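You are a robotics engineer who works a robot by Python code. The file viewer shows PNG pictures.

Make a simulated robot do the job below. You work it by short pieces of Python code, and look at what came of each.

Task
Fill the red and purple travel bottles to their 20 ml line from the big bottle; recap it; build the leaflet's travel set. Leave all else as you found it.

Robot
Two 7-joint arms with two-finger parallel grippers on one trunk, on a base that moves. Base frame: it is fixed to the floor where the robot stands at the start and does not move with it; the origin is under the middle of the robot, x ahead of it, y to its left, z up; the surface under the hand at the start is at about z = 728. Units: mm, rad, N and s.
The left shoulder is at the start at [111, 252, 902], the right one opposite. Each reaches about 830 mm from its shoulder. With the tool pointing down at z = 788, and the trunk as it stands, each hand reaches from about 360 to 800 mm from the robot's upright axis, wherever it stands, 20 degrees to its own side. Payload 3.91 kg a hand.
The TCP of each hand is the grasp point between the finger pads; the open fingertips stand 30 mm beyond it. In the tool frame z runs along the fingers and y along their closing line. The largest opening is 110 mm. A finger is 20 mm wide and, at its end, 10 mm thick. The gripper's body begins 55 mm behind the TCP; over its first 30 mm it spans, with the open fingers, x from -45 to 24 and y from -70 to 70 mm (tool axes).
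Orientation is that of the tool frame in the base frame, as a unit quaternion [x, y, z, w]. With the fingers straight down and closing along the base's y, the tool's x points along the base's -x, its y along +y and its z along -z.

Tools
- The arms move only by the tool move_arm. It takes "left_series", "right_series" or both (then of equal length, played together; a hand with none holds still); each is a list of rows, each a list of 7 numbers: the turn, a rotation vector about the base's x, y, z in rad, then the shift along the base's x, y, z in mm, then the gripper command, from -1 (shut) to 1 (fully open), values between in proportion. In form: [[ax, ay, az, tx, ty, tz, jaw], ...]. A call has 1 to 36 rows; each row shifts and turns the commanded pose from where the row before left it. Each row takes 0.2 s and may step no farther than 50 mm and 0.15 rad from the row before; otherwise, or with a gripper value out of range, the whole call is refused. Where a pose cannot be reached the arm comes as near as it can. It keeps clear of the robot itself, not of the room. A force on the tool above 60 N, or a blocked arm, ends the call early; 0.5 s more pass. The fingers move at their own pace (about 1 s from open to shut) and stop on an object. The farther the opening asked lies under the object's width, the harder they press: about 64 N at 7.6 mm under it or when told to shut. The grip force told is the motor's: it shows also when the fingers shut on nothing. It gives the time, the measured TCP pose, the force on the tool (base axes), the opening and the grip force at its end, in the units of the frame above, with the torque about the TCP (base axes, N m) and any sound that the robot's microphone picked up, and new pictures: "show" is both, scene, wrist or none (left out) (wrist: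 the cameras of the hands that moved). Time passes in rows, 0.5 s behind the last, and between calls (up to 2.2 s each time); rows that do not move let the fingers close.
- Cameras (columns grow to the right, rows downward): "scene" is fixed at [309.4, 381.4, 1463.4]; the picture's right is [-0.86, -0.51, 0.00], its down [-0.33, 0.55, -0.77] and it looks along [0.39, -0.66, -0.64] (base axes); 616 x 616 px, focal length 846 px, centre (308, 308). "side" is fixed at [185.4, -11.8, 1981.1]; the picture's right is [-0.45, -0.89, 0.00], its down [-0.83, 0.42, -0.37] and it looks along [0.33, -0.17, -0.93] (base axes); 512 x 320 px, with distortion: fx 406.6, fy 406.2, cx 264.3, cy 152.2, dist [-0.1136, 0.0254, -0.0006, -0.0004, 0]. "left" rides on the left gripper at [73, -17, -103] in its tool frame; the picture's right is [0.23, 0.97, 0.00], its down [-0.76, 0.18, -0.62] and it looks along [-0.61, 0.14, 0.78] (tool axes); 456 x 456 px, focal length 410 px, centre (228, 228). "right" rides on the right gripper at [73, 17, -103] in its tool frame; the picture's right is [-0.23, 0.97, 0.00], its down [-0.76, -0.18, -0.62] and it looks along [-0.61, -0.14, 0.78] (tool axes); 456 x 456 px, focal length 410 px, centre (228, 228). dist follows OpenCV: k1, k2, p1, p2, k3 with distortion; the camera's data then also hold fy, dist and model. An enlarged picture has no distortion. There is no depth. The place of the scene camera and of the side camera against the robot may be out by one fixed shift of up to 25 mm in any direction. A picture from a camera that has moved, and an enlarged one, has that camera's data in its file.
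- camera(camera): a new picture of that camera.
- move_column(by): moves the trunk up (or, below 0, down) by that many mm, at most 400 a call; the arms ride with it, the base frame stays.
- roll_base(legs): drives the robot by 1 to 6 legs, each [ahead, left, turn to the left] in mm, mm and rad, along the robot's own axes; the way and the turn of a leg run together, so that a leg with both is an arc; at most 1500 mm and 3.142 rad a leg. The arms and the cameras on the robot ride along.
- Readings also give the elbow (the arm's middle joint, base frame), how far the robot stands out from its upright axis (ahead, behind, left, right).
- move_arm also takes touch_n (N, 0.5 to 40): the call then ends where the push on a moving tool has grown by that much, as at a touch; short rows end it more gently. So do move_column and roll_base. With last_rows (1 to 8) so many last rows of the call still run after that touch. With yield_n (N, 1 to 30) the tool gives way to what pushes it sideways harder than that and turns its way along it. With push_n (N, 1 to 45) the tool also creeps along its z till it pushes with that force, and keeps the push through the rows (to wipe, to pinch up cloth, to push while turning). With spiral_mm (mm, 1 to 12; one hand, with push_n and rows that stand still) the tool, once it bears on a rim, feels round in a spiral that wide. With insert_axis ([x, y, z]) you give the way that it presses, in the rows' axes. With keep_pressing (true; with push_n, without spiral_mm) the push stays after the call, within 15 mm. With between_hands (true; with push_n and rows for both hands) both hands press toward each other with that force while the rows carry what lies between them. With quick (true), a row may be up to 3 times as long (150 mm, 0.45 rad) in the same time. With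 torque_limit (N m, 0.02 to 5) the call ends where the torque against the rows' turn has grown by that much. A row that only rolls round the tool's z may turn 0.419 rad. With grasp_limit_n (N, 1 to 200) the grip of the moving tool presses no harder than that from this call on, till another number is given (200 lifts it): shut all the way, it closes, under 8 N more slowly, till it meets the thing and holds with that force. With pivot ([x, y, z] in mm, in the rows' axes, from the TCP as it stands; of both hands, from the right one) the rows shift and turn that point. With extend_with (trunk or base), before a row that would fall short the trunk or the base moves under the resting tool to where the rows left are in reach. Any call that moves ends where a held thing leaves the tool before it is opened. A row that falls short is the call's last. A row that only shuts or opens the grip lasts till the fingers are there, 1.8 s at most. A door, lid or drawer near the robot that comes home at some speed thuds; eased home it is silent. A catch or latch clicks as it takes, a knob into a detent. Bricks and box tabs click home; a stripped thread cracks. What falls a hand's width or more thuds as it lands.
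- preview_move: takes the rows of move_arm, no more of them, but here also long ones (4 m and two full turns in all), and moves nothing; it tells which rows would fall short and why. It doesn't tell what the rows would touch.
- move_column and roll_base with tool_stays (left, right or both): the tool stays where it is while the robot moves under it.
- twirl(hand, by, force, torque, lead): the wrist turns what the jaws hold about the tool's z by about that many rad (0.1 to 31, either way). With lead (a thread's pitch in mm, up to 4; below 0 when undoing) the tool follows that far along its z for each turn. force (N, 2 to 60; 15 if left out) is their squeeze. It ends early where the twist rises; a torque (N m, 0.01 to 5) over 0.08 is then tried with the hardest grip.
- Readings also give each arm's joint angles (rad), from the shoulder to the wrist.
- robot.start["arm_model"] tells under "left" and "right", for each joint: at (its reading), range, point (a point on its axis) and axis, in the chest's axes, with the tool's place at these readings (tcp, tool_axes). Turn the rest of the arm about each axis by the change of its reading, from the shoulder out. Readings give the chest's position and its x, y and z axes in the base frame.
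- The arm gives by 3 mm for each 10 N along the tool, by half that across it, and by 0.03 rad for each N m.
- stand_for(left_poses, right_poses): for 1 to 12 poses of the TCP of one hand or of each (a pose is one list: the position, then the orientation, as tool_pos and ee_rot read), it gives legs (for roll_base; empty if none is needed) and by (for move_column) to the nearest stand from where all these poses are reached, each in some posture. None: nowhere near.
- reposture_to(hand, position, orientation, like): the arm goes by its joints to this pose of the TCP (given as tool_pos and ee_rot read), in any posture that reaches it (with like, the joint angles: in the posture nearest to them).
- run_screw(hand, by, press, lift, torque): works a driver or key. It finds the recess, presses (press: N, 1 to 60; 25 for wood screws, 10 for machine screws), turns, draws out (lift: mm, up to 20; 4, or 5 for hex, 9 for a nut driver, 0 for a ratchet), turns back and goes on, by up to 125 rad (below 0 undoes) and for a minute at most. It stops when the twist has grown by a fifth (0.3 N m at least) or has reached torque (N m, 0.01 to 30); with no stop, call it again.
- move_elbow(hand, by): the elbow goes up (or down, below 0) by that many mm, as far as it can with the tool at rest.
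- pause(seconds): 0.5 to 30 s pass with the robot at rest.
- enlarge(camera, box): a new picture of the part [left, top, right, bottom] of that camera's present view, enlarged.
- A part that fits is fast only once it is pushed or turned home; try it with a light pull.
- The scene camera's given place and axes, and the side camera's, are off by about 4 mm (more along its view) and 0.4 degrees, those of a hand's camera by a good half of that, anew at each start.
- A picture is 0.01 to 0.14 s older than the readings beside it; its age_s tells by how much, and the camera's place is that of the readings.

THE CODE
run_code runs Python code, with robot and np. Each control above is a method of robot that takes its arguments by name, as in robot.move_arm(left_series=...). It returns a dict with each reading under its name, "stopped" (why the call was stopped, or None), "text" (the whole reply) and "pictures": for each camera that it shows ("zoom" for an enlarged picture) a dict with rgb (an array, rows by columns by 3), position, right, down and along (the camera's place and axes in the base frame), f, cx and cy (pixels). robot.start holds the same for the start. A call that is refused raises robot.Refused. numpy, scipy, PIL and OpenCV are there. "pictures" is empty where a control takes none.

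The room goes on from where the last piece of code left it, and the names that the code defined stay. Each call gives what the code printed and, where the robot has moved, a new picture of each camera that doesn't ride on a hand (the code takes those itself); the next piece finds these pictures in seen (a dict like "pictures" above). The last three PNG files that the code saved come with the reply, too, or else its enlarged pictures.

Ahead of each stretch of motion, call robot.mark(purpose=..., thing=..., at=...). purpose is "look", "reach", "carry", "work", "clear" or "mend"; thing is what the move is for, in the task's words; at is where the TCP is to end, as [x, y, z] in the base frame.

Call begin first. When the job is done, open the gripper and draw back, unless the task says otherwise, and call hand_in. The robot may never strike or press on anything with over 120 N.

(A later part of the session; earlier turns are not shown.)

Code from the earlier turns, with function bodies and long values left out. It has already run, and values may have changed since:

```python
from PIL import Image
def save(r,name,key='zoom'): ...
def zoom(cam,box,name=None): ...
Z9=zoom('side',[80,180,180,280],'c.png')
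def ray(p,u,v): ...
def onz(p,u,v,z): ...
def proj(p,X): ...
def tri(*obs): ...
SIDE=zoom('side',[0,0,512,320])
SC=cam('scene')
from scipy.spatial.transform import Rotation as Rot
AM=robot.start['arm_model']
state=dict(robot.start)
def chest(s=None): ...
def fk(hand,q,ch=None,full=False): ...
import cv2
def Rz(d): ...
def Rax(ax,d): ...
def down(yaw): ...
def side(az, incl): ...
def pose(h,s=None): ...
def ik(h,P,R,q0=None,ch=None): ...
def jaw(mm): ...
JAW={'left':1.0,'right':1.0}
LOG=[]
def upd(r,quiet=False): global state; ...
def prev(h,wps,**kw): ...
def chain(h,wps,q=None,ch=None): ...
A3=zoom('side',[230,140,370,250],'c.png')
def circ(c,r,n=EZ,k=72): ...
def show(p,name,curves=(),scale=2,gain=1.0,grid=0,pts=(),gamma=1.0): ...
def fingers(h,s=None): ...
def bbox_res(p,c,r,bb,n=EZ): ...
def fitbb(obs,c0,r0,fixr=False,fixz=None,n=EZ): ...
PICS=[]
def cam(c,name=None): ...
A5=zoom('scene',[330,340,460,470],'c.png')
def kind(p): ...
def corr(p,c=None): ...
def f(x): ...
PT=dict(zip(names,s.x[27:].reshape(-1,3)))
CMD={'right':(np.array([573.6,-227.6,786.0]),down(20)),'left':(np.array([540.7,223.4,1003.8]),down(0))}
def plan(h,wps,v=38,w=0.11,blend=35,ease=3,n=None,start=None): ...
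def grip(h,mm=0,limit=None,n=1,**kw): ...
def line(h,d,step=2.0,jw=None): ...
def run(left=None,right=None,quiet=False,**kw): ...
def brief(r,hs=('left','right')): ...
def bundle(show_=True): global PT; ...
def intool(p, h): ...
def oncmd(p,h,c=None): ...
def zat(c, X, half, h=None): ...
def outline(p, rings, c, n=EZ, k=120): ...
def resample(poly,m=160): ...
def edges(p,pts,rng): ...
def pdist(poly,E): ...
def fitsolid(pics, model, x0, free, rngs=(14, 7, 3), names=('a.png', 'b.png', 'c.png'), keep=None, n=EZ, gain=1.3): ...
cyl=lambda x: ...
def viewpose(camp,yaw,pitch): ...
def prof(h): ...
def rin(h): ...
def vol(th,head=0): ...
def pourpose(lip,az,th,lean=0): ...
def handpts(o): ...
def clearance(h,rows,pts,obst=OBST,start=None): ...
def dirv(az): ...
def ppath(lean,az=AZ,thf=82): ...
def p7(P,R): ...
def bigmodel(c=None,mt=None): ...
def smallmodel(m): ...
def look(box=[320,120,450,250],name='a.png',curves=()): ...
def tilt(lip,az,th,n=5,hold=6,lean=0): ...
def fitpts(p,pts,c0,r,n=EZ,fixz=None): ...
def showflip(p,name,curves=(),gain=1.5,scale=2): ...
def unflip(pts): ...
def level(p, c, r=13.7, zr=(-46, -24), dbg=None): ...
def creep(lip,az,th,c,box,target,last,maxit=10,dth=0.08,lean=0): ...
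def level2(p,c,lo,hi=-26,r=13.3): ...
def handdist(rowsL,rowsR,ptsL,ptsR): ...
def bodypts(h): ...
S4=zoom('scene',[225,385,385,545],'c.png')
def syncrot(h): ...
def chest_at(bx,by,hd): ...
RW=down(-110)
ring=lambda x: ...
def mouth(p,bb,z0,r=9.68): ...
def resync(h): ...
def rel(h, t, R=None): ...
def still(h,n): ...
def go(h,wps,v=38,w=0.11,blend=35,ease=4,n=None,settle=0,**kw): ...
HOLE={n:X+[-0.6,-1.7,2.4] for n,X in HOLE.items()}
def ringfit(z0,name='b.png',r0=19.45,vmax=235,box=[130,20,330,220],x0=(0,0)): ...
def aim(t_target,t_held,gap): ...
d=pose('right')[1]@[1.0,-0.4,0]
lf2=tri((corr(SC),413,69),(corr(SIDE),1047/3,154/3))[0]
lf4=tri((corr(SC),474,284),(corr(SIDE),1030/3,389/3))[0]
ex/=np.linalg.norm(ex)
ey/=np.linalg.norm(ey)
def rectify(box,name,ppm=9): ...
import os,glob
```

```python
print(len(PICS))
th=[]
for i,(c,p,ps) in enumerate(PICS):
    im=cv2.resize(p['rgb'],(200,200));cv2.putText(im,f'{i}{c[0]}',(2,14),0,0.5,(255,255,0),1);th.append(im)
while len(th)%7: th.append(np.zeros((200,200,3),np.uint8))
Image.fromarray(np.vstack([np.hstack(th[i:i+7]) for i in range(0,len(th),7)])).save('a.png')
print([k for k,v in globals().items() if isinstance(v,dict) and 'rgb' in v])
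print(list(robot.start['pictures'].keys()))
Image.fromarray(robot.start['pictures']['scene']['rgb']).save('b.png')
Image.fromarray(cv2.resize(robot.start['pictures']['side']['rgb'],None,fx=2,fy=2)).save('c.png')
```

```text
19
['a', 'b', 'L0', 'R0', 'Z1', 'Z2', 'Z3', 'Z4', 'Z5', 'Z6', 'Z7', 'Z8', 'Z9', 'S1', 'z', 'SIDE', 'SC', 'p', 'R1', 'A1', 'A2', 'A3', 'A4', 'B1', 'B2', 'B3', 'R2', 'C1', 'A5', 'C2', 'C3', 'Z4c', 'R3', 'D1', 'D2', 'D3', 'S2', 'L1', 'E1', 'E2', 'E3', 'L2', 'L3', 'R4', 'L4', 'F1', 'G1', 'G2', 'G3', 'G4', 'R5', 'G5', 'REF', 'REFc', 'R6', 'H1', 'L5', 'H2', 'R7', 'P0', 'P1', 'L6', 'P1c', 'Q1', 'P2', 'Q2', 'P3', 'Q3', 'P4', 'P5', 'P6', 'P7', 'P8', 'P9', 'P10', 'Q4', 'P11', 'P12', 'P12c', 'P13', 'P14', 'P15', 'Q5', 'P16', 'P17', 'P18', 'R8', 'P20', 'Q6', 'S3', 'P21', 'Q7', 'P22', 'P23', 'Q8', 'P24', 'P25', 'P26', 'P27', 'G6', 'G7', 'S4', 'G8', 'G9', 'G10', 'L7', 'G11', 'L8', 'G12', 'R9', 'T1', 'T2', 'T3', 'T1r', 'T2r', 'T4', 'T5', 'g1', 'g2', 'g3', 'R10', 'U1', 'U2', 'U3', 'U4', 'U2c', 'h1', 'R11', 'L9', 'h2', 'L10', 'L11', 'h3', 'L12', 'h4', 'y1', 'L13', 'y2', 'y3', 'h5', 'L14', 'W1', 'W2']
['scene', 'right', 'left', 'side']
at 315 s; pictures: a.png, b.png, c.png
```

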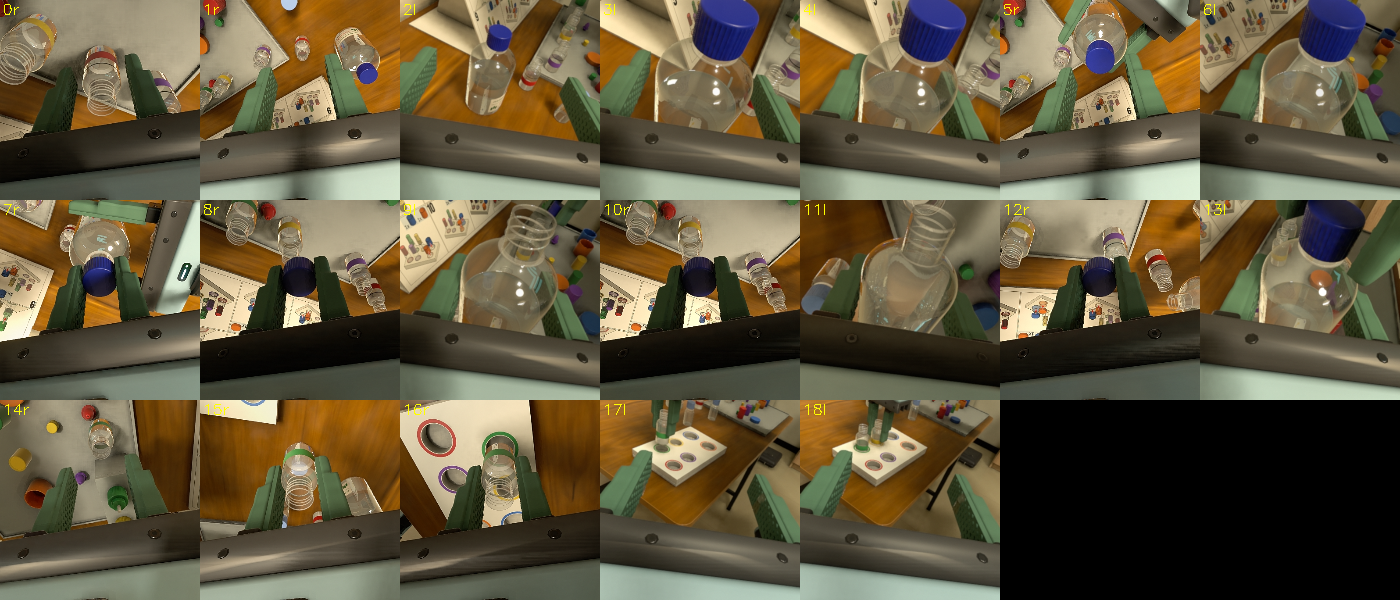

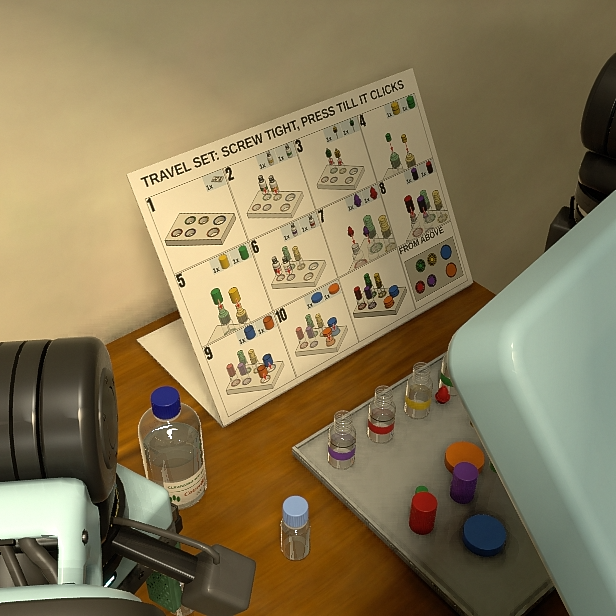

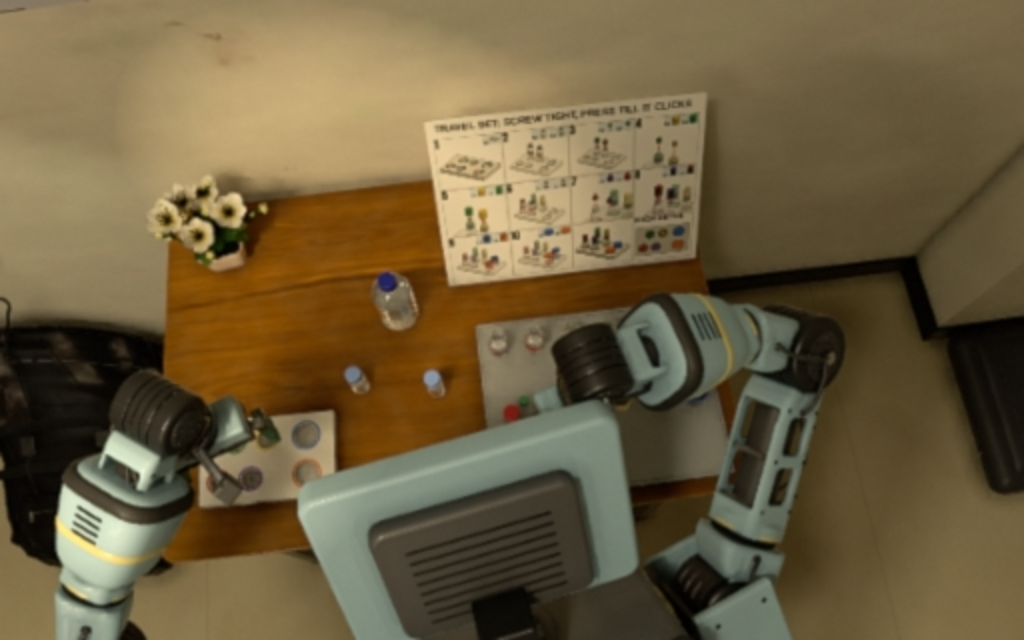

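```python
names=[k for k,v in globals().items() if isinstance(v,dict) and 'rgb' in v]
th=[]
for k in names:
    im=cv2.resize(globals()[k]['rgb'],(180,180),interpolation=cv2.INTER_AREA);cv2.putText(im,k,(2,14),0,0.5,(255,255,0),1);th.append(im)
for j,nm in enumerate(['a.png','b.png','c.png']):
    t=th[j*48:(j+1)*48]
    while len(t)%8: t.append(np.zeros((180,180,3),np.uint8))
    if t: Image.fromarray(np.vstack([np.hstack(t[i:i+8]) for i in range(0,len(t),8)])).save(nm)
```

```text
at 315 s; pictures: a.png, b.png, c.png
```

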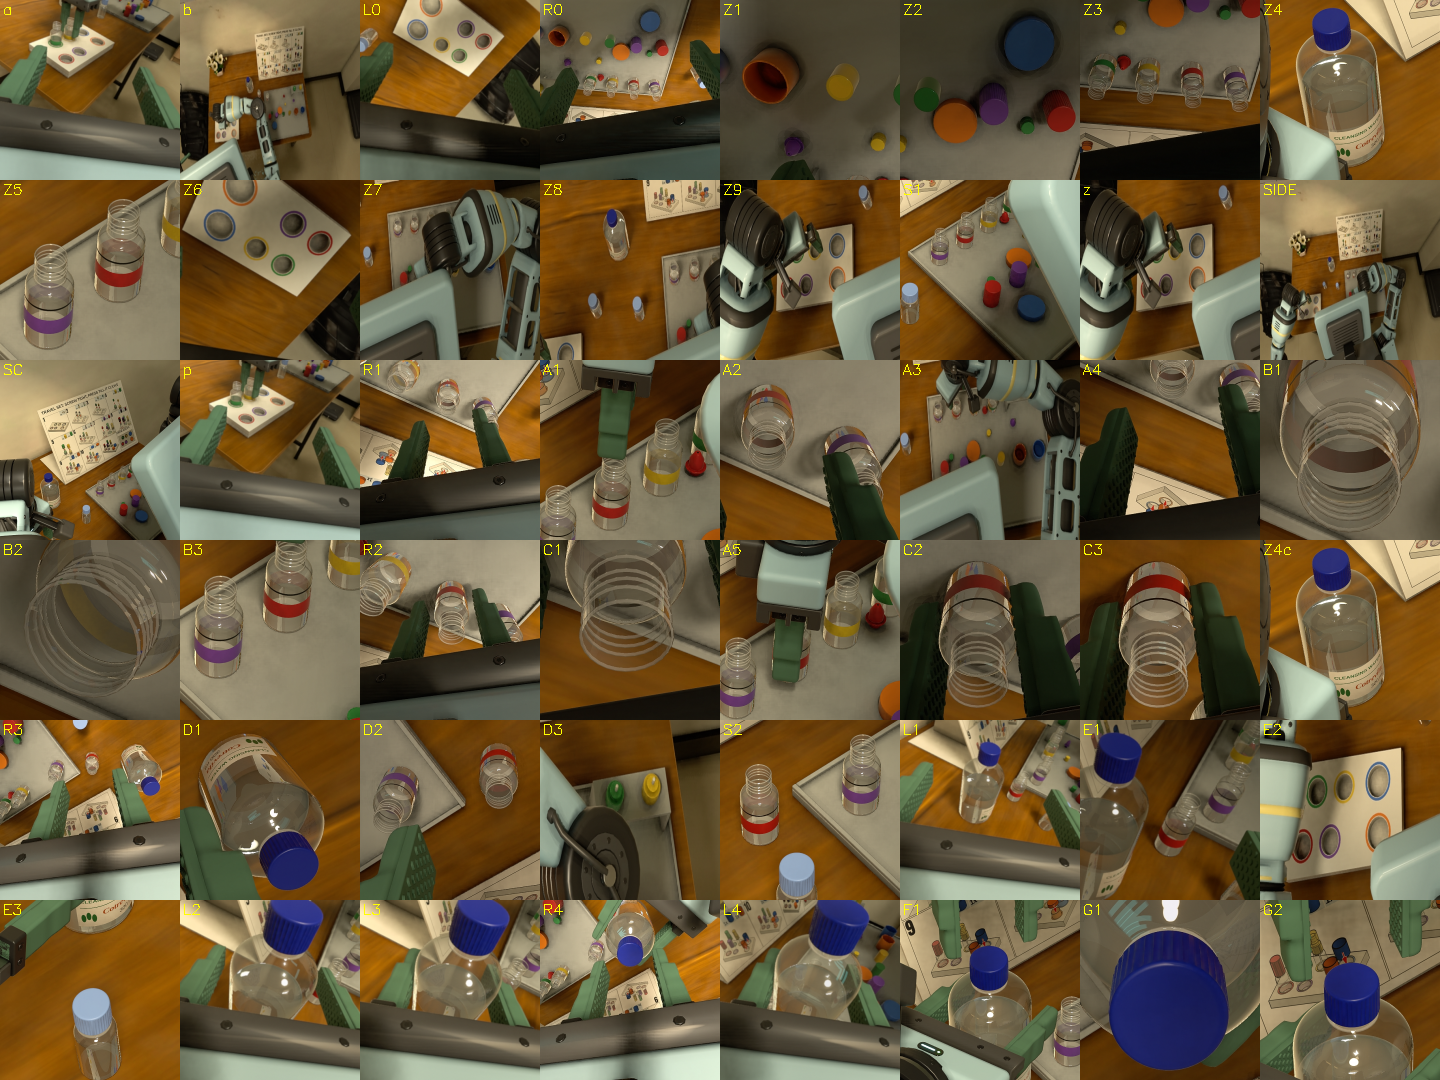

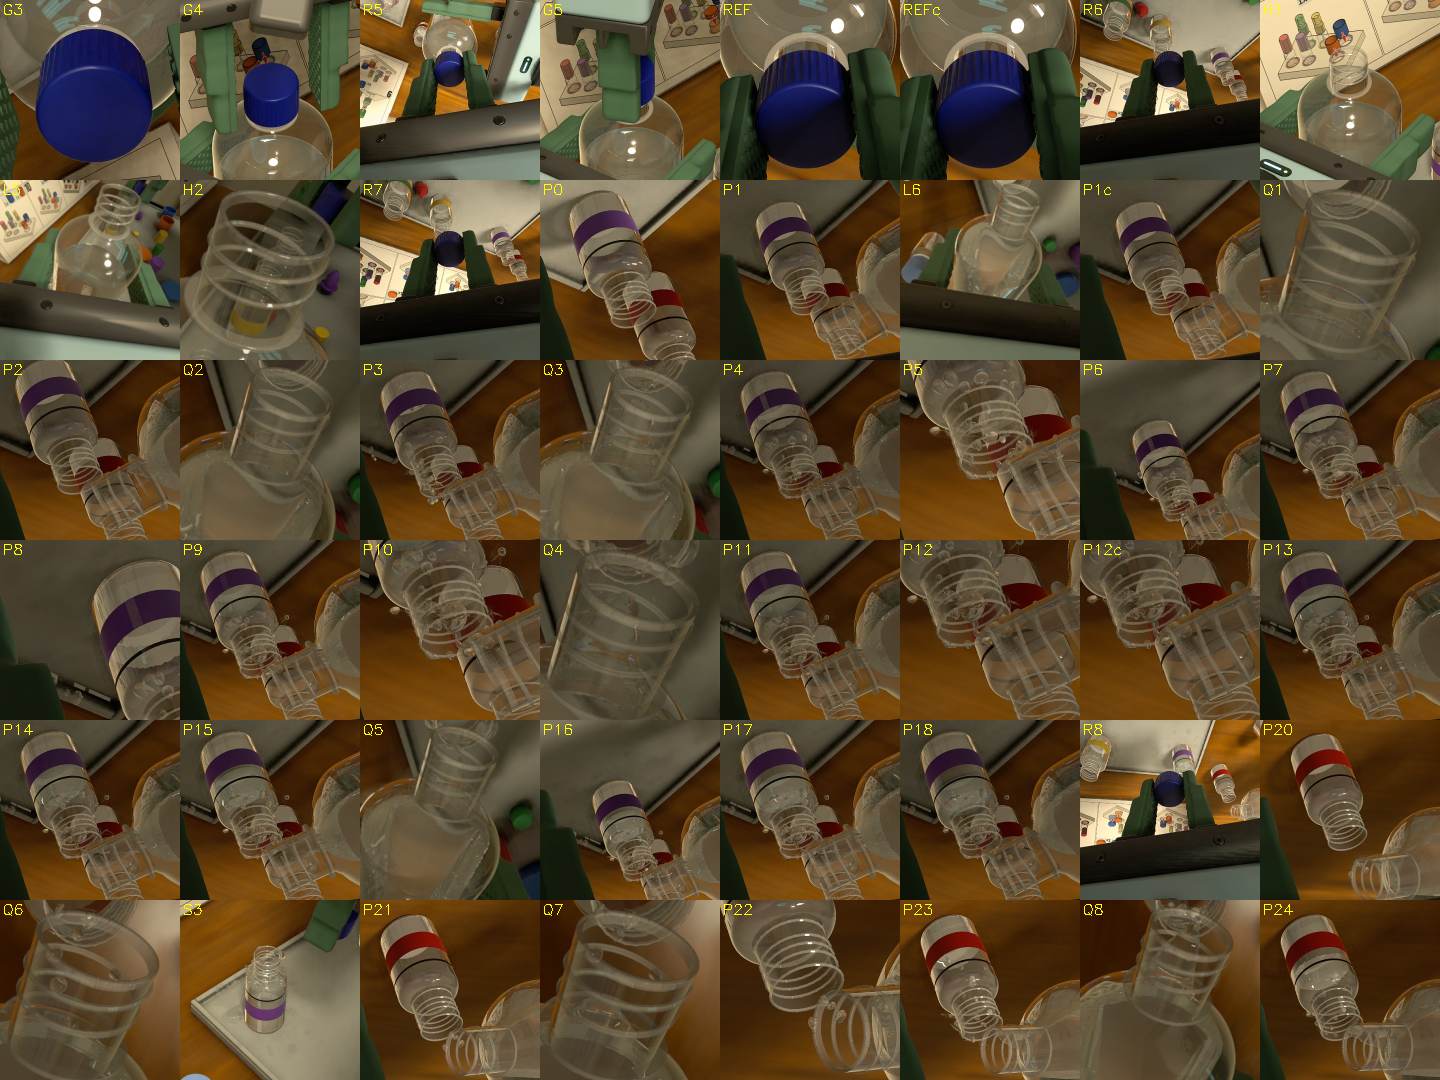

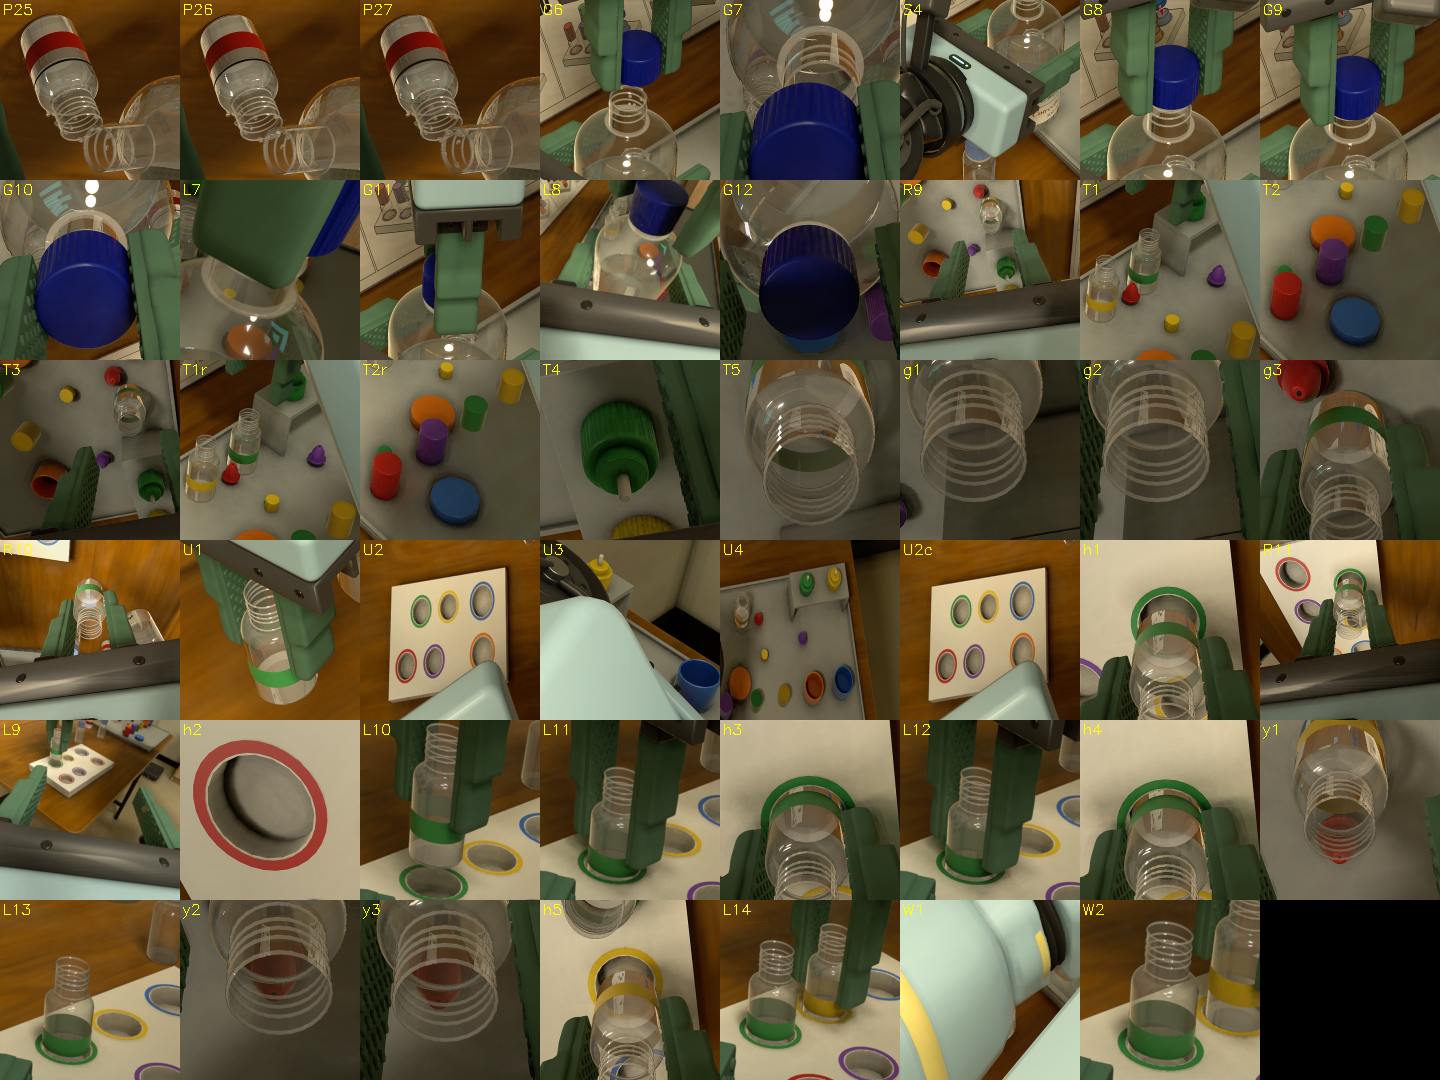

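```python
Image.fromarray(np.hstack([cv2.resize(k['rgb'],(700,700)) for k in (A5,S4)])).save('a.png')
Image.fromarray(np.hstack([cv2.resize(k['rgb'],(700,700)) for k in (Z9,A3)])).save('b.png')
zoom('scene',[0,380,236,616],'c.png');
print(robot.start['text'])
print(AM['left'])
```

```text
clock: 0.0
left_tool_pos: [541.2, 223.4, 1004.1]
left_ee_rot: [0.0, 1.0, 0.0, 0.0]
left_ft_force: [0.5, -0.7, 0.5]
left_ft_torque: [0.01, 0.0, -0.02]
left_opening: 110.3
left_grasp_force: 0.1
left_joint angles: [2.826, 0.634, -1.484, 1.45, 1.986, -2.011, 0.93]
left_elbow: [357.6, 425.6, 1048.2]
right_tool_pos: [386.5, -194.3, 1004.2]
right_ee_rot: [-0.001, 1.0, 0.0, 0.0]
right_ft_force: [-1.3, 0.4, 0.0]
right_ft_torque: [0.0, -0.03, -0.01]
right_opening: 109.9
right_grasp_force: 0.0
right_joint angles: [2.827, 0.749, -1.229, 1.965, -0.869, 2.011, -1.689]
right_elbow: [330.5, -456.6, 1042.3]
trunk travel left (down, up): [-165.0, 350.0]
robot x, y, heading: [0.3, 1.8, -0.003]
stands out: [593.0, 324.0, 496.0, 530.0]
chest position: [95.8, 0.5, 915.9]
chest axes: [[0.7539, 0.0, -0.657], [0.0, 1.0, 0.0], [0.657, 0.0, 0.7539]]
{'at': [2.82656, 0.6339, -1.48301, 1.44967, 1.98584, -2.0101, 0.92991], 'range': [[-1.15192, 2.96706], [-0.40143, 2.56563], [-2.56563, 2.56563], [0.03491, 2.51327], [-2.86234, 2.86234], [-2.00713, 2.00713], [-3.00197, 3.00197]], 'point': [[20.0, 182.0, 0.0], [20.0, 252.0, 0.0], [44.9, 311.1, 76.5], [106.1, 425.1, 272.6], [125.8, 374.3, 359.7], [152.7, 222.8, 501.0], [188.9, 222.8, 459.6]], 'axis': [[0.0, -1.0, 0.0], [-0.9508, 0.0, 0.3099], [-0.2496, -0.5924, -0.766], [0.9632, -0.0706, -0.2593], [-0.1289, 0.7252, -0.6764], [-0.6041, -0.5983, -0.5263], [-0.6569, 0.0, 0.754]], 'slides': [False, False, False, False, False, False, False], 'tcp': [277.6, 222.8, 357.8], 'tool_axes':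 [[-0.754, -0.0004, -0.6569], [-0.0003, 1.0, -0.0003], [0.6569, 0.0, -0.754]]}
at 315 s; pictures: a.png, b.png, c.png
```

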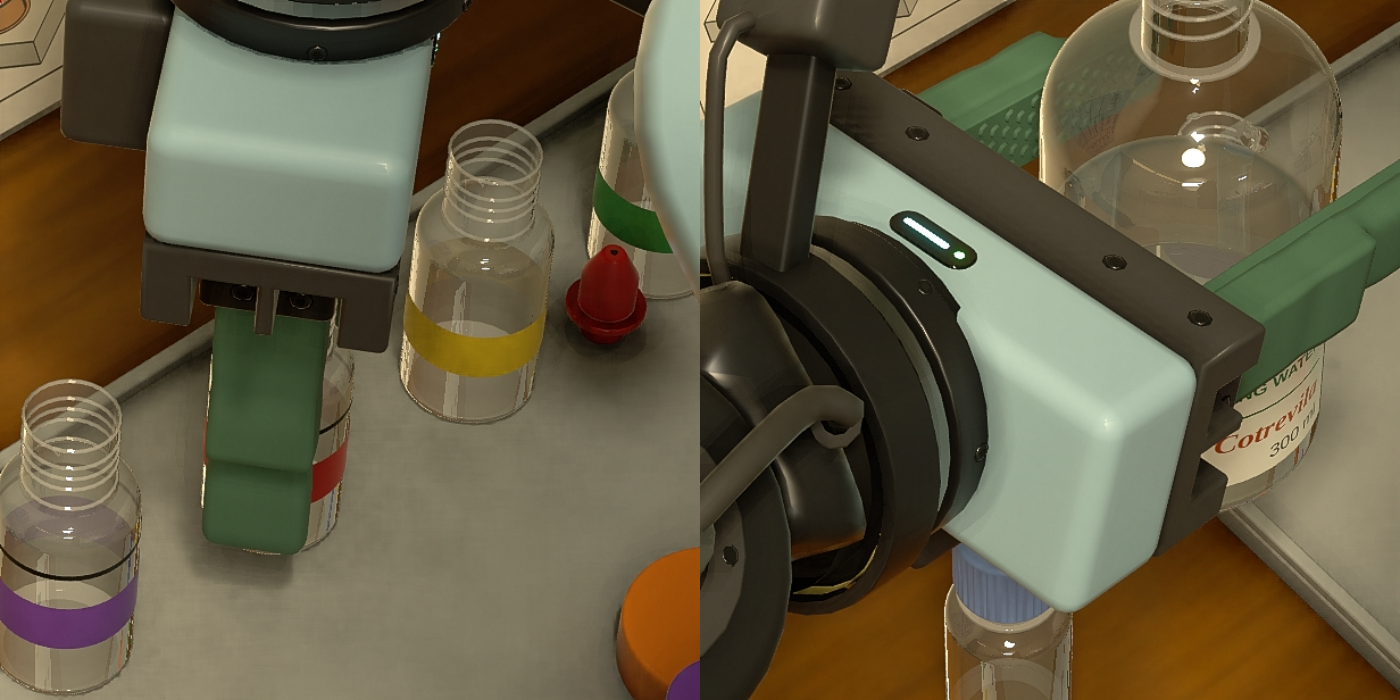

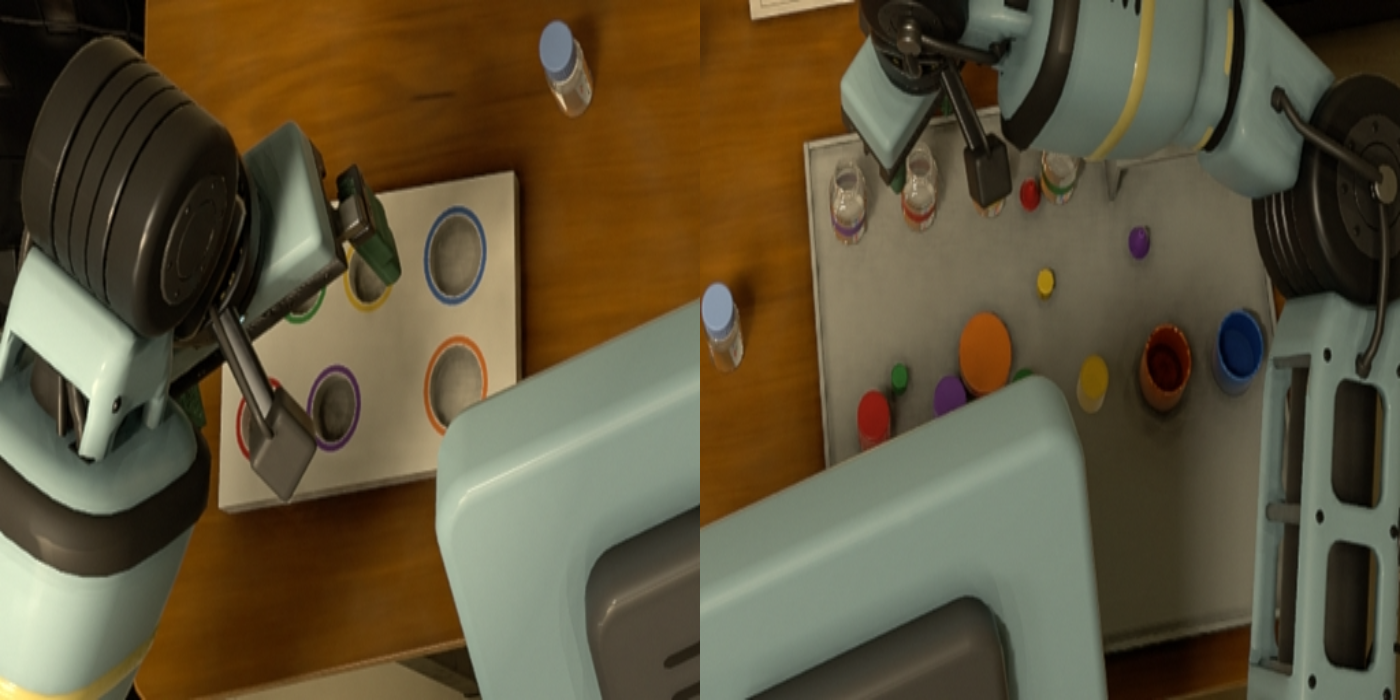

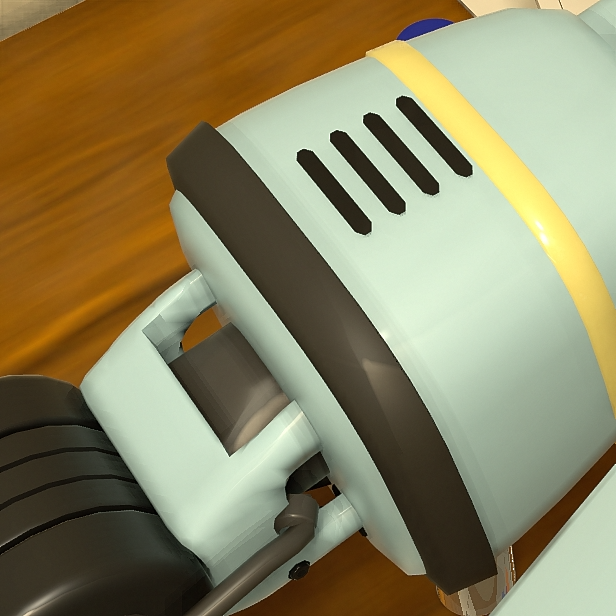

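```python
for i,l in enumerate(LOG[:12]): print(i,l['clock'],l['right_tool_pos'],l['right_ee_rot'],l['right_opening'])
i0=[i for i,l in enumerate(LOG) if 25<l['right_opening']<31][0]
P,R=pose('right',LOG[i0]);print(i0,P,R)
pc=corr(A5) if np.allclose(A5['position'],SC['position'],atol=.5) else A5
s=700/A5['rgb'].shape[0]
def tl(u,v,y):
    o,d=ray(pc,u/s,v/s);o=R.T@(o-P);d=R.T@d;return np.round(o+d*(y-o[1])/d[1],1)
o=R.T@(np.array(pc['position'])-P);print('cam in tool',o);sg=np.sign(o[1])
print('rail',tl(141,318,70*sg),tl(388,351,70*sg),tl(146,240,70*sg))
for y in(10,15,20,25,30): print(y,tl(62,135,y*sg),tl(146,149,y*sg),tl(70,5,y*sg))
```

```text
0 2.7 [571.7, -223.9, 868.5] [-0.174, 0.985, 0.001, 0.0] 43.7
1 4.4 [573.2, -228.6, 785.3] [-0.174, 0.985, 0.0, -0.001] 43.7
2 5.6 [573.1, -228.6, 785.3] [-0.174, 0.985, 0.001, 0.0] 27.9
3 8.9 [649.8, -111.8, 790.4] [-0.174, 0.985, 0.001, 0.0] 27.8
4 11.3 [647.2, -111.4, 778.0] [-0.174, 0.985, 0.001, 0.0] 27.8
5 11.8 [648.8, -112.4, 775.0] [-0.174, 0.985, 0.0, -0.001] 43.7
6 15.2 [604.5, -62.2, 992.0] [0.345, 0.939, 0.0, 0.002] 43.7
7 20.9 [604.2, -62.1, 991.5] [0.345, 0.939, -0.001, 0.002] 43.7
8 23.4 [604.1, -62.1, 991.6] [0.345, 0.939, -0.001, 0.002] 43.7
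9 24.3 [604.1, -62.3, 991.5] [0.345, 0.939, -0.001, 0.002] 43.7
10 26.9 [604.3, -62.2, 991.5] [0.345, 0.939, -0.001, 0.002] 43.7
11 28.5 [604.4, -63.0, 954.2] [0.345, 0.939, 0.0, 0.0] 42.1
2 [ 573.1 -228.6  785.3] [[-0.9 -0.3 -0. ]
 [-0.3  0.9  0. ]
 [-0.   0.  -1. ]]
cam in tool [  37.9  646.  -665.9]
rail [-21.9  70.  -69.1] [ 22.9  70.  -69.5] [-21.8  70.  -89.1]
10 [-45.5  10.  -54.3] [-29.   10.  -53.6] [-45.   10.  -88.3]
15 [-44.8  15.  -59.1] [-28.5  15.  -58.4] [-44.3  15.  -92.9]
20 [-44.2  20.  -63.9] [-28.   20.  -63.2] [-43.7  20.  -97.4]
25 [-43.5  25.  -68.7] [-27.4  25.  -68. ] [ -43.    25.  -101.9]
30 [-42.9  30.  -73.5] [-26.9  30.  -72.8] [ -42.4   30.  -106.5]
at 315 s; pictures: none, as the robot has not moved
```

```python
for i,l in enumerate(LOG):
    if 'stroke' in l['text'] or 'twist' in l['text'] or 'rolled' in l['text']:
        print(i,LOG[i-1]['clock'],LOG[i-1]['right_joint angles'],LOG[i-1]['right_tool_pos']);print(l['clock'],l['right_joint angles'],l['right_tool_pos'],l['right_ft_torque'],l['right_ft_force'])
        print([x for x in l['text'].split('\n') if not x.startswith(('left','right','chest','stands','trunk','robot x'))])
RL=side(-19.7,20);zL=RL[:,2]
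def hold(b,s=22,zc=765,R=RL): return np.array([b[0],b[1],zc])-s*R[:,2]
G=np.array([636,262.6]);Y=np.array([618.3,215.8])
print(state['right_joint angles'],state['left_joint angles'])
chain('left',[(hold(G,70),RL),(hold(G),RL),(hold(G,60),RL),(hold(Y,60),RL),(hold(Y),RL),(hold(HOLE['red'],60),RL),(hold(HOLE['red']),RL),(hold(HOLE['purple']),RL),(hold(HOLE['purple'],100),RL)])
```

```text
13 29.1 [2.677, 0.178, -1.431, 1.065, -1.323, 1.93, -1.482] [606.1, -65.5, 953.6]
72.6 [2.686, 0.15, -1.389, 1.019, -1.349, 1.969, -2.536] [606.3, -62.1, 964.4] [0.01, -0.05, 0.01] [0.3, 0.3, 0.0]
['clock: 72.6', 'fingers rolled: -10.472', 'strokes: 4', 'stopped: it has come off its thread and is still held']
55 213.0 [2.738, -0.028, -1.431, 0.981, -1.258, 1.911, -1.651] [558.9, -96.0, 967.3]
259.0 [2.679, -0.028, -1.356, 1.004, -1.335, 1.943, 0.284] [561.6, -96.8, 958.6] [0.0, 0.0, 0.01] [-0.1, -0.3, -0.1]
['clock: 259.0', 'fingers rolled: 12.13', 'strokes: 6', 'stopped: the twist at the wrist rose to the torque asked for']
[2.36, 0.372, -1.784, 1.473, -1.419, 1.433, -0.009] [1.569, 1.199, -0.949, 1.845, -0.433, 0.93, -1.375]
[574. 285. 789.] [2.31, 0.33, -2.1, 2.09, 0.03, -1.17, -1.19] 0.0 0.0 elbow [394.3 617.2 999. ]
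[617. 270. 773.] [2.27, 0.26, -2.09, 1.9, 0.03, -1.06, -1.18] 0.0 0.0 elbow [402.8 596.  987. ]
[583. 282. 786.] [2.31, 0.32, -2.1, 2.05, 0.03, -1.15, -1.18] 0.0 0.0 elbow [396.2 613.1 996.7]
[565. 235. 786.] [2.28, 0.19, -2.06, 2.03, 0.08, -1.26, -1.19] 0.0 0.0 elbow [410.2 570.4 989.3]
[599. 223. 773.] [2.25, 0.14, -2.06, 1.88, 0.08, -1.16, -1.19] 0.0 0.0 elbow [413.6 556.2 980.1]
[536. 327. 786.] [2.32, 0.47, -2.16, 2.26, -0.06, -1.23, -1.17] 0.0 0.0 elbow [374.2 657.7 998.4]
[570. 315. 773.] [2.3, 0.41, -2.15, 2.12, -0.06, -1.15, -1.16] 0.0 0.0 elbow [383.2 641.9 991.2]
[552. 268. 773.] [2.26, 0.28, -2.11, 2.11, 0.0, -1.27, -1.17] 0.0 0.0 elbow [401.5 599.9 982.3]
[483. 292. 799.] [2.3, 0.35, -2.11, 2.39, 0.0, -1.47, -1.18] 0.0 0.0 elbow [392.8 621.5 994.1]
at 315 s; pictures: none, as the robot has not moved
```

```python
robot.mark(purpose='clear',thing='yellow bottle',at=[617.5,215.5,865])
r=grip('right',41)
P0_=CMD['right'][0]
wr=[([P0_[0],P0_[1],872],RW,41),([514.8,-401,872],RW,38),([514.8,-401,866],RW,38)]
wr=[([P0_[0],P0_[1],878],RW,41),([514.8,-401,866],RW,38)]
rr=plan('right',wr,v=42,blend=28,ease=4);rl=plan('left',[(hold(G,135)+[0,0,8],RL,50),(hold(G,70),RL,39)],n=len(rr),ease=5,blend=50)
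print(len(rr),handdist(rl,rr,np.vstack([handpts(60),bodypts('left')]),np.vstack([handpts(41),bodypts('right')])))
OB={'g':(np.r_[G,801],14.7),'y':(np.r_[Y,801],14.7),'b1':(PT['b1'],14),'b2':(PT['b2'],14),'big':(PT['big'],31),'red':(PT['red2'],15),'pur':(PT['purm'],15),'gp':(PT['gstem'],12.5),'yp':(PT['ystem'],12.5)}
clearance('right',rr,handpts(41),OB);clearance('left',rl,handpts(45),OB)
rr+=[[0]*6+[rr[-1][6]]];rl+=[[0]*6+[rl[-1][6]]]
pv=robot.preview_move(left_series=rl,right_series=rr)['text'];print(pv)
```

```text
! right_mean force: [0.13, 0.14, 0.4]
t=315.8 right pos [618.9 213.9 791.8] cmd [617.5 215.5 793.4] rot err deg [-0.32, 0.06, -0.27] F [-0.1, -0.2, -0.4] T [0.02, -0.02, -0.01] open 41.0 grip 0.0 q [2.36, 0.38, -1.78, 1.48, -1.42, 1.43, -0.0]
21 [210, 206, 203, 208, 229, 250, 267, 282, 300, 319, 339, 361, 384, 408, 433, 460, 487, 514, 535, 548, 552]
{'g': (30.3, 1), 'y': (7.3, 1), 'b1': (46.2, 10), 'b2': (48.0, 7), 'big': (75.6, 9), 'red': (59.1, 11), 'pur': (39.1, 12), 'gp': (16.2, 19), 'yp': (39.8, 20)} zmin 768.7
{'g': (26.2, 20), 'y': (22.9, 20), 'b1': (283.7, 20), 'b2': (182.6, 20), 'big': (293.5, 20), 'red': (344.3, 20), 'pur': (399.7, 20), 'gp': (622.1, 20), 'yp': (674.5, 20)} zmin 765.5
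left hand would fall short: row 14, 15, 16, 17, 20 (row 14: joint 5 at its end (1 is at the shoulder); short by 5.0 mm and 0.017 rad; another posture of the arm reaches the last pose; with extend_with the robot looks for a place from which the rows are in reach)
at 316 s; pictures: scene, side
```

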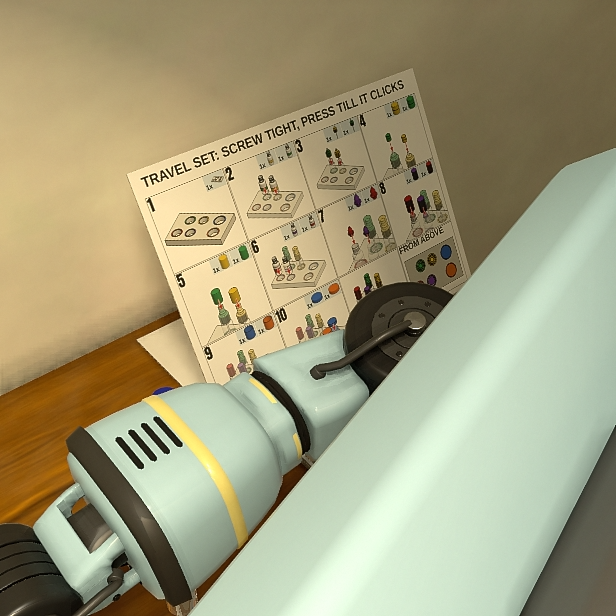

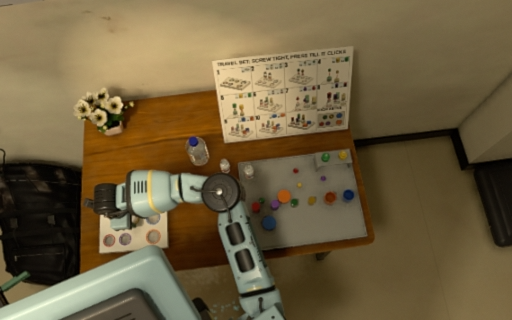

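```python
def jrows(h,qs,Pend,Rend,n,jw,ease=4):
    # rows that follow a joint-space line; the model's small error is spread so that it ends at the given pose
    e=min(ease,n/2);sp=np.array([min(1,(k+.5)/e,(n-k-.5)/e) for k in range(n)]);ss=np.cumsum(sp)/sp.sum()
    qs=np.array(qs);P,R=CMD[h];p0,r0=fk(h,qs[0]);p1,r1=fk(h,qs[-1]);d0=P-p0;d1=Pend-p1
    a0=Rot.from_matrix(R@r0.T).as_rotvec();a1=Rot.from_matrix(Rend@r1.T).as_rotvec();rows=[];j0=JAW[h]
    for s in ss:
        q=np.array([np.interp(s,np.linspace(0,1,len(qs)),qs[:,i]) for i in range(7)]);p,r=fk(h,q);p=p+d0*(1-s)+d1*s;r=Rot.from_rotvec(a0*(1-s)+a1*s).as_matrix()@r
        rows.append([float(x) for x in np.r_[Rot.from_matrix(r@R.T).as_rotvec(),p-P,j0+(jaw(jw)-j0)*s]]);P,R=p,r
    return rows
q0=np.array(state['left_joint angles'])
for qg in ([2.31,0.33,-2.1,2.09,0.03,-1.17,-1.19],[1.9,0.4,-1.5,2.0,-0.4,-1.1,-1.19],[1.6,0.6,-1.2,2.0,-0.6,-1.1,-1.19]):
    q1,ep,er=ik('left',hold(G,70),RL,qg);print(np.round(q1,2),ep,er,fk('left',q1,None,True)[2][3])
    rl=jrows('left',[q0,q1],hold(G,70),RL,21,39)
    print(np.round(CMD['left'][0]+np.cumsum(np.array(rl)[:,3:6],0))[::3].tolist(),np.abs(np.linalg.norm(np.array(rl)[:,:3],axis=1)).max())
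    clearance('left',rl,handpts(45),{k:OB[k] for k in 'gy'})
    print(robot.preview_move(left_series=rl)['text'])
```

```text
[ 2.3  0.3 -2.1  2.1  0.  -1.2 -1.2] 2.2334005271773954e-06 6.698321552067999e-07 [394.3 617.4 998.5]
[[506.0, 519.0, 898.0], [537.0, 472.0, 901.0], [573.0, 399.0, 899.0], [591.0, 334.0, 882.0], [592.0, 286.0, 852.0], [584.0, 268.0, 815.0], [576.0, 280.0, 792.0]] 0.09326636115874007
{'g': (3.8, 14), 'y': (14.6, 16)} zmin 765.5
every row is in reach
[ 2.   0.5 -1.8  2.1  0.  -1.2 -1.6] 0.0001368312016709831 0.00011880820692887974 [371.2 647.1 907. ]
[[506.0, 519.0, 898.0], [537.0, 481.0, 900.0], [577.0, 423.0, 897.0], [601.0, 370.0, 882.0], [608.0, 326.0, 855.0], [597.0, 296.0, 821.0], [579.0, 285.0, 794.0]] 0.08048341901139766
{'g': (14.5, 15), 'y': (18.9, 17)} zmin 765.5
every row is in reach
[ 1.8  0.5 -1.6  2.1 -0.  -1.2 -1.8] 0.00020943914245487064 0.00018430531170185742 [350.6 648.7 853.6]
[[506.0, 519.0, 898.0], [537.0, 483.0, 900.0], [578.0, 431.0, 896.0], [604.0, 384.0, 881.0], [612.0, 342.0, 855.0], [602.0, 307.0, 822.0], [580.0, 288.0, 794.0]] 0.07729739131409027
{'g': (12.3, 15), 'y': (21.8, 18)} zmin 765.5
every row is in reach
at 316 s; pictures: scene, side
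```

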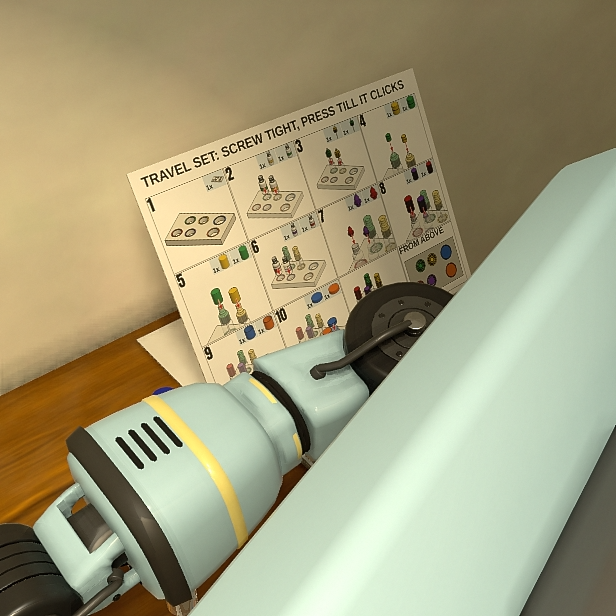

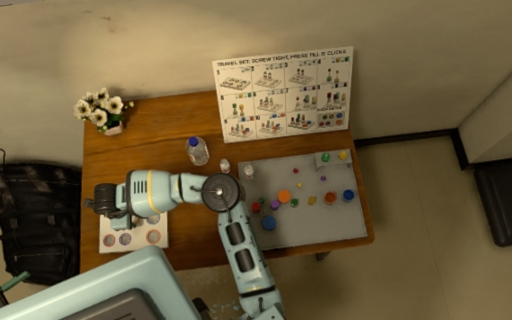

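```python
q1,ep,er=ik('left',hold(G,85),RL,[2.15,0.4,-1.9,2.1,0.0,-1.2,-1.35]);print(np.round(q1,2),ep,er)
qm=(q0+q1)/2+[0,0.05,0,0.10,0,0,0]
rl=jrows('left',[q0,qm,q1],hold(G,85),RL,21,39)
print(np.round(CMD['left'][0]+np.cumsum(np.array(rl)[:,3:6],0))[::2].tolist())
clearance('left',rl,handpts(45),{k:OB[k] for k in 'gy'})
ext=[];pp=hold(G,85)
for p_ in (hold(G),hold(G,60),hold(Y,60),hold(Y),hold(Y,160),hold(HOLE['red'],60),hold(HOLE['red']),hold(HOLE['red'],60),hold(HOLE['purple'],60),hold(HOLE['purple'])):
    ext.append([0,0,0]+[float(x) for x in p_-pp]+[0.]);pp=p_
print(robot.preview_move(left_series=rl+ext)['text'])
rr=plan('right',wr,v=42,blend=28,ease=4)
print(len(rr),handdist(rl,rr,np.vstack([handpts(60),bodypts('left')]),np.vstack([handpts(41),bodypts('right')])))
print(robot.preview_move(left_series=rl,right_series=rr)['text'])
```

```text
[ 2.2  0.4 -1.9  2.1  0.  -1.2 -1.4] 2.4443443358285936e-05 5.797316531256005e-06
[[506.0, 519.0, 898.0], [519.0, 494.0, 901.0], [539.0, 450.0, 905.0], [553.0, 406.0, 906.0], [560.0, 367.0, 900.0], [563.0, 334.0, 887.0], [571.0, 308.0, 865.0], [572.0, 291.0, 839.0], [568.0, 284.0, 814.0], [563.0, 287.0, 798.0], [561.0, 290.0, 794.0]]
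{'g': (27.4, 15), 'y': (31.9, 17)} zmin 770.6
every row is in reach
21 [207, 197, 183, 174, 181, 193, 202, 213, 229, 248, 271, 297, 326, 359, 395, 434, 476, 513, 537, 551, 556]
every row is in reach
at 316 s; pictures: scene, side
```

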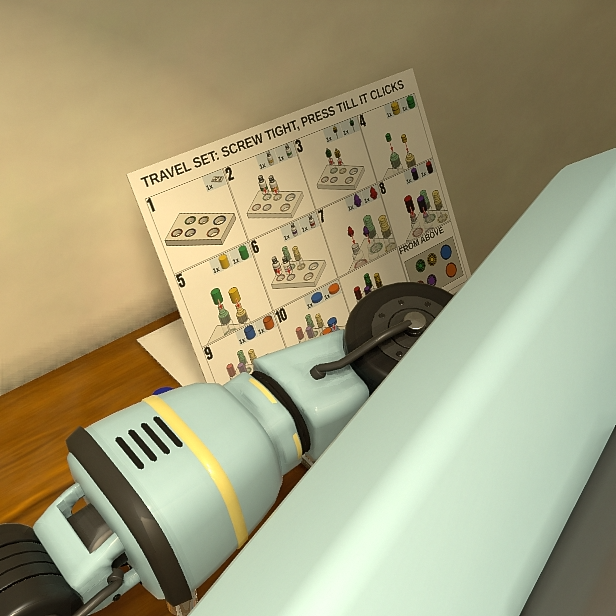

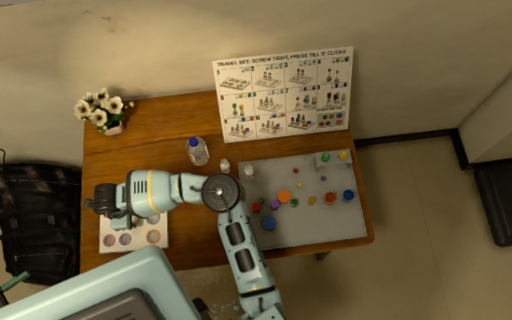

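```python
robot.mark(purpose='reach',thing='green pump (left hand: green bottle)',at=[514.8,-401,820])
rr+=[[0]*6+[rr[-1][6]]];rl+=[[0]*6+[rl[-1][6]]]
r=run(left=rl,right=rr)
print(state['left_elbow'])
La=cam('left');Ra=cam('right')
show(La,'a.png',[circ(np.r_[G,801],9.68),circ(np.r_[G,746],19.45),circ(np.r_[Y,801],9.68),circ(np.r_[Y,746],19.45)],gain=1.2,grid=50)
show(Ra,'b.png',[circ([514.8,-401,805],12.5),circ([514.8,-401,787],12.5),circ([514.8,-401,822],2)],gain=1.5,grid=50)
```

```text
t=320.7 left pos [559.3 288.6 795.8] cmd [560.8 289.5 794.1] rot err deg [-0.31, 0.06, 0.07] F [-0.5, -0.4, 0.7] T [0.0, 0.0, 0.0] open 39.7 grip 0.1 q [2.21, 0.41, -1.98, 2.16, 0.02, -1.22, -1.32]
t=320.7 right pos [ 513.5 -399.8  862.2] cmd [ 514.8 -401.   866. ] rot err deg [-0.32, 0.06, -0.04] F [1.0, 0.0, -0.6] T [0.01, 0.01, 0.02] open 38.6 grip 0.0 q [2.44, 1.61, -1.57, 1.37, -1.63, 1.8, -1.33]
[386.5, 638.3, 967.4]
at 321 s; pictures: scene, side, a.png, b.png
```

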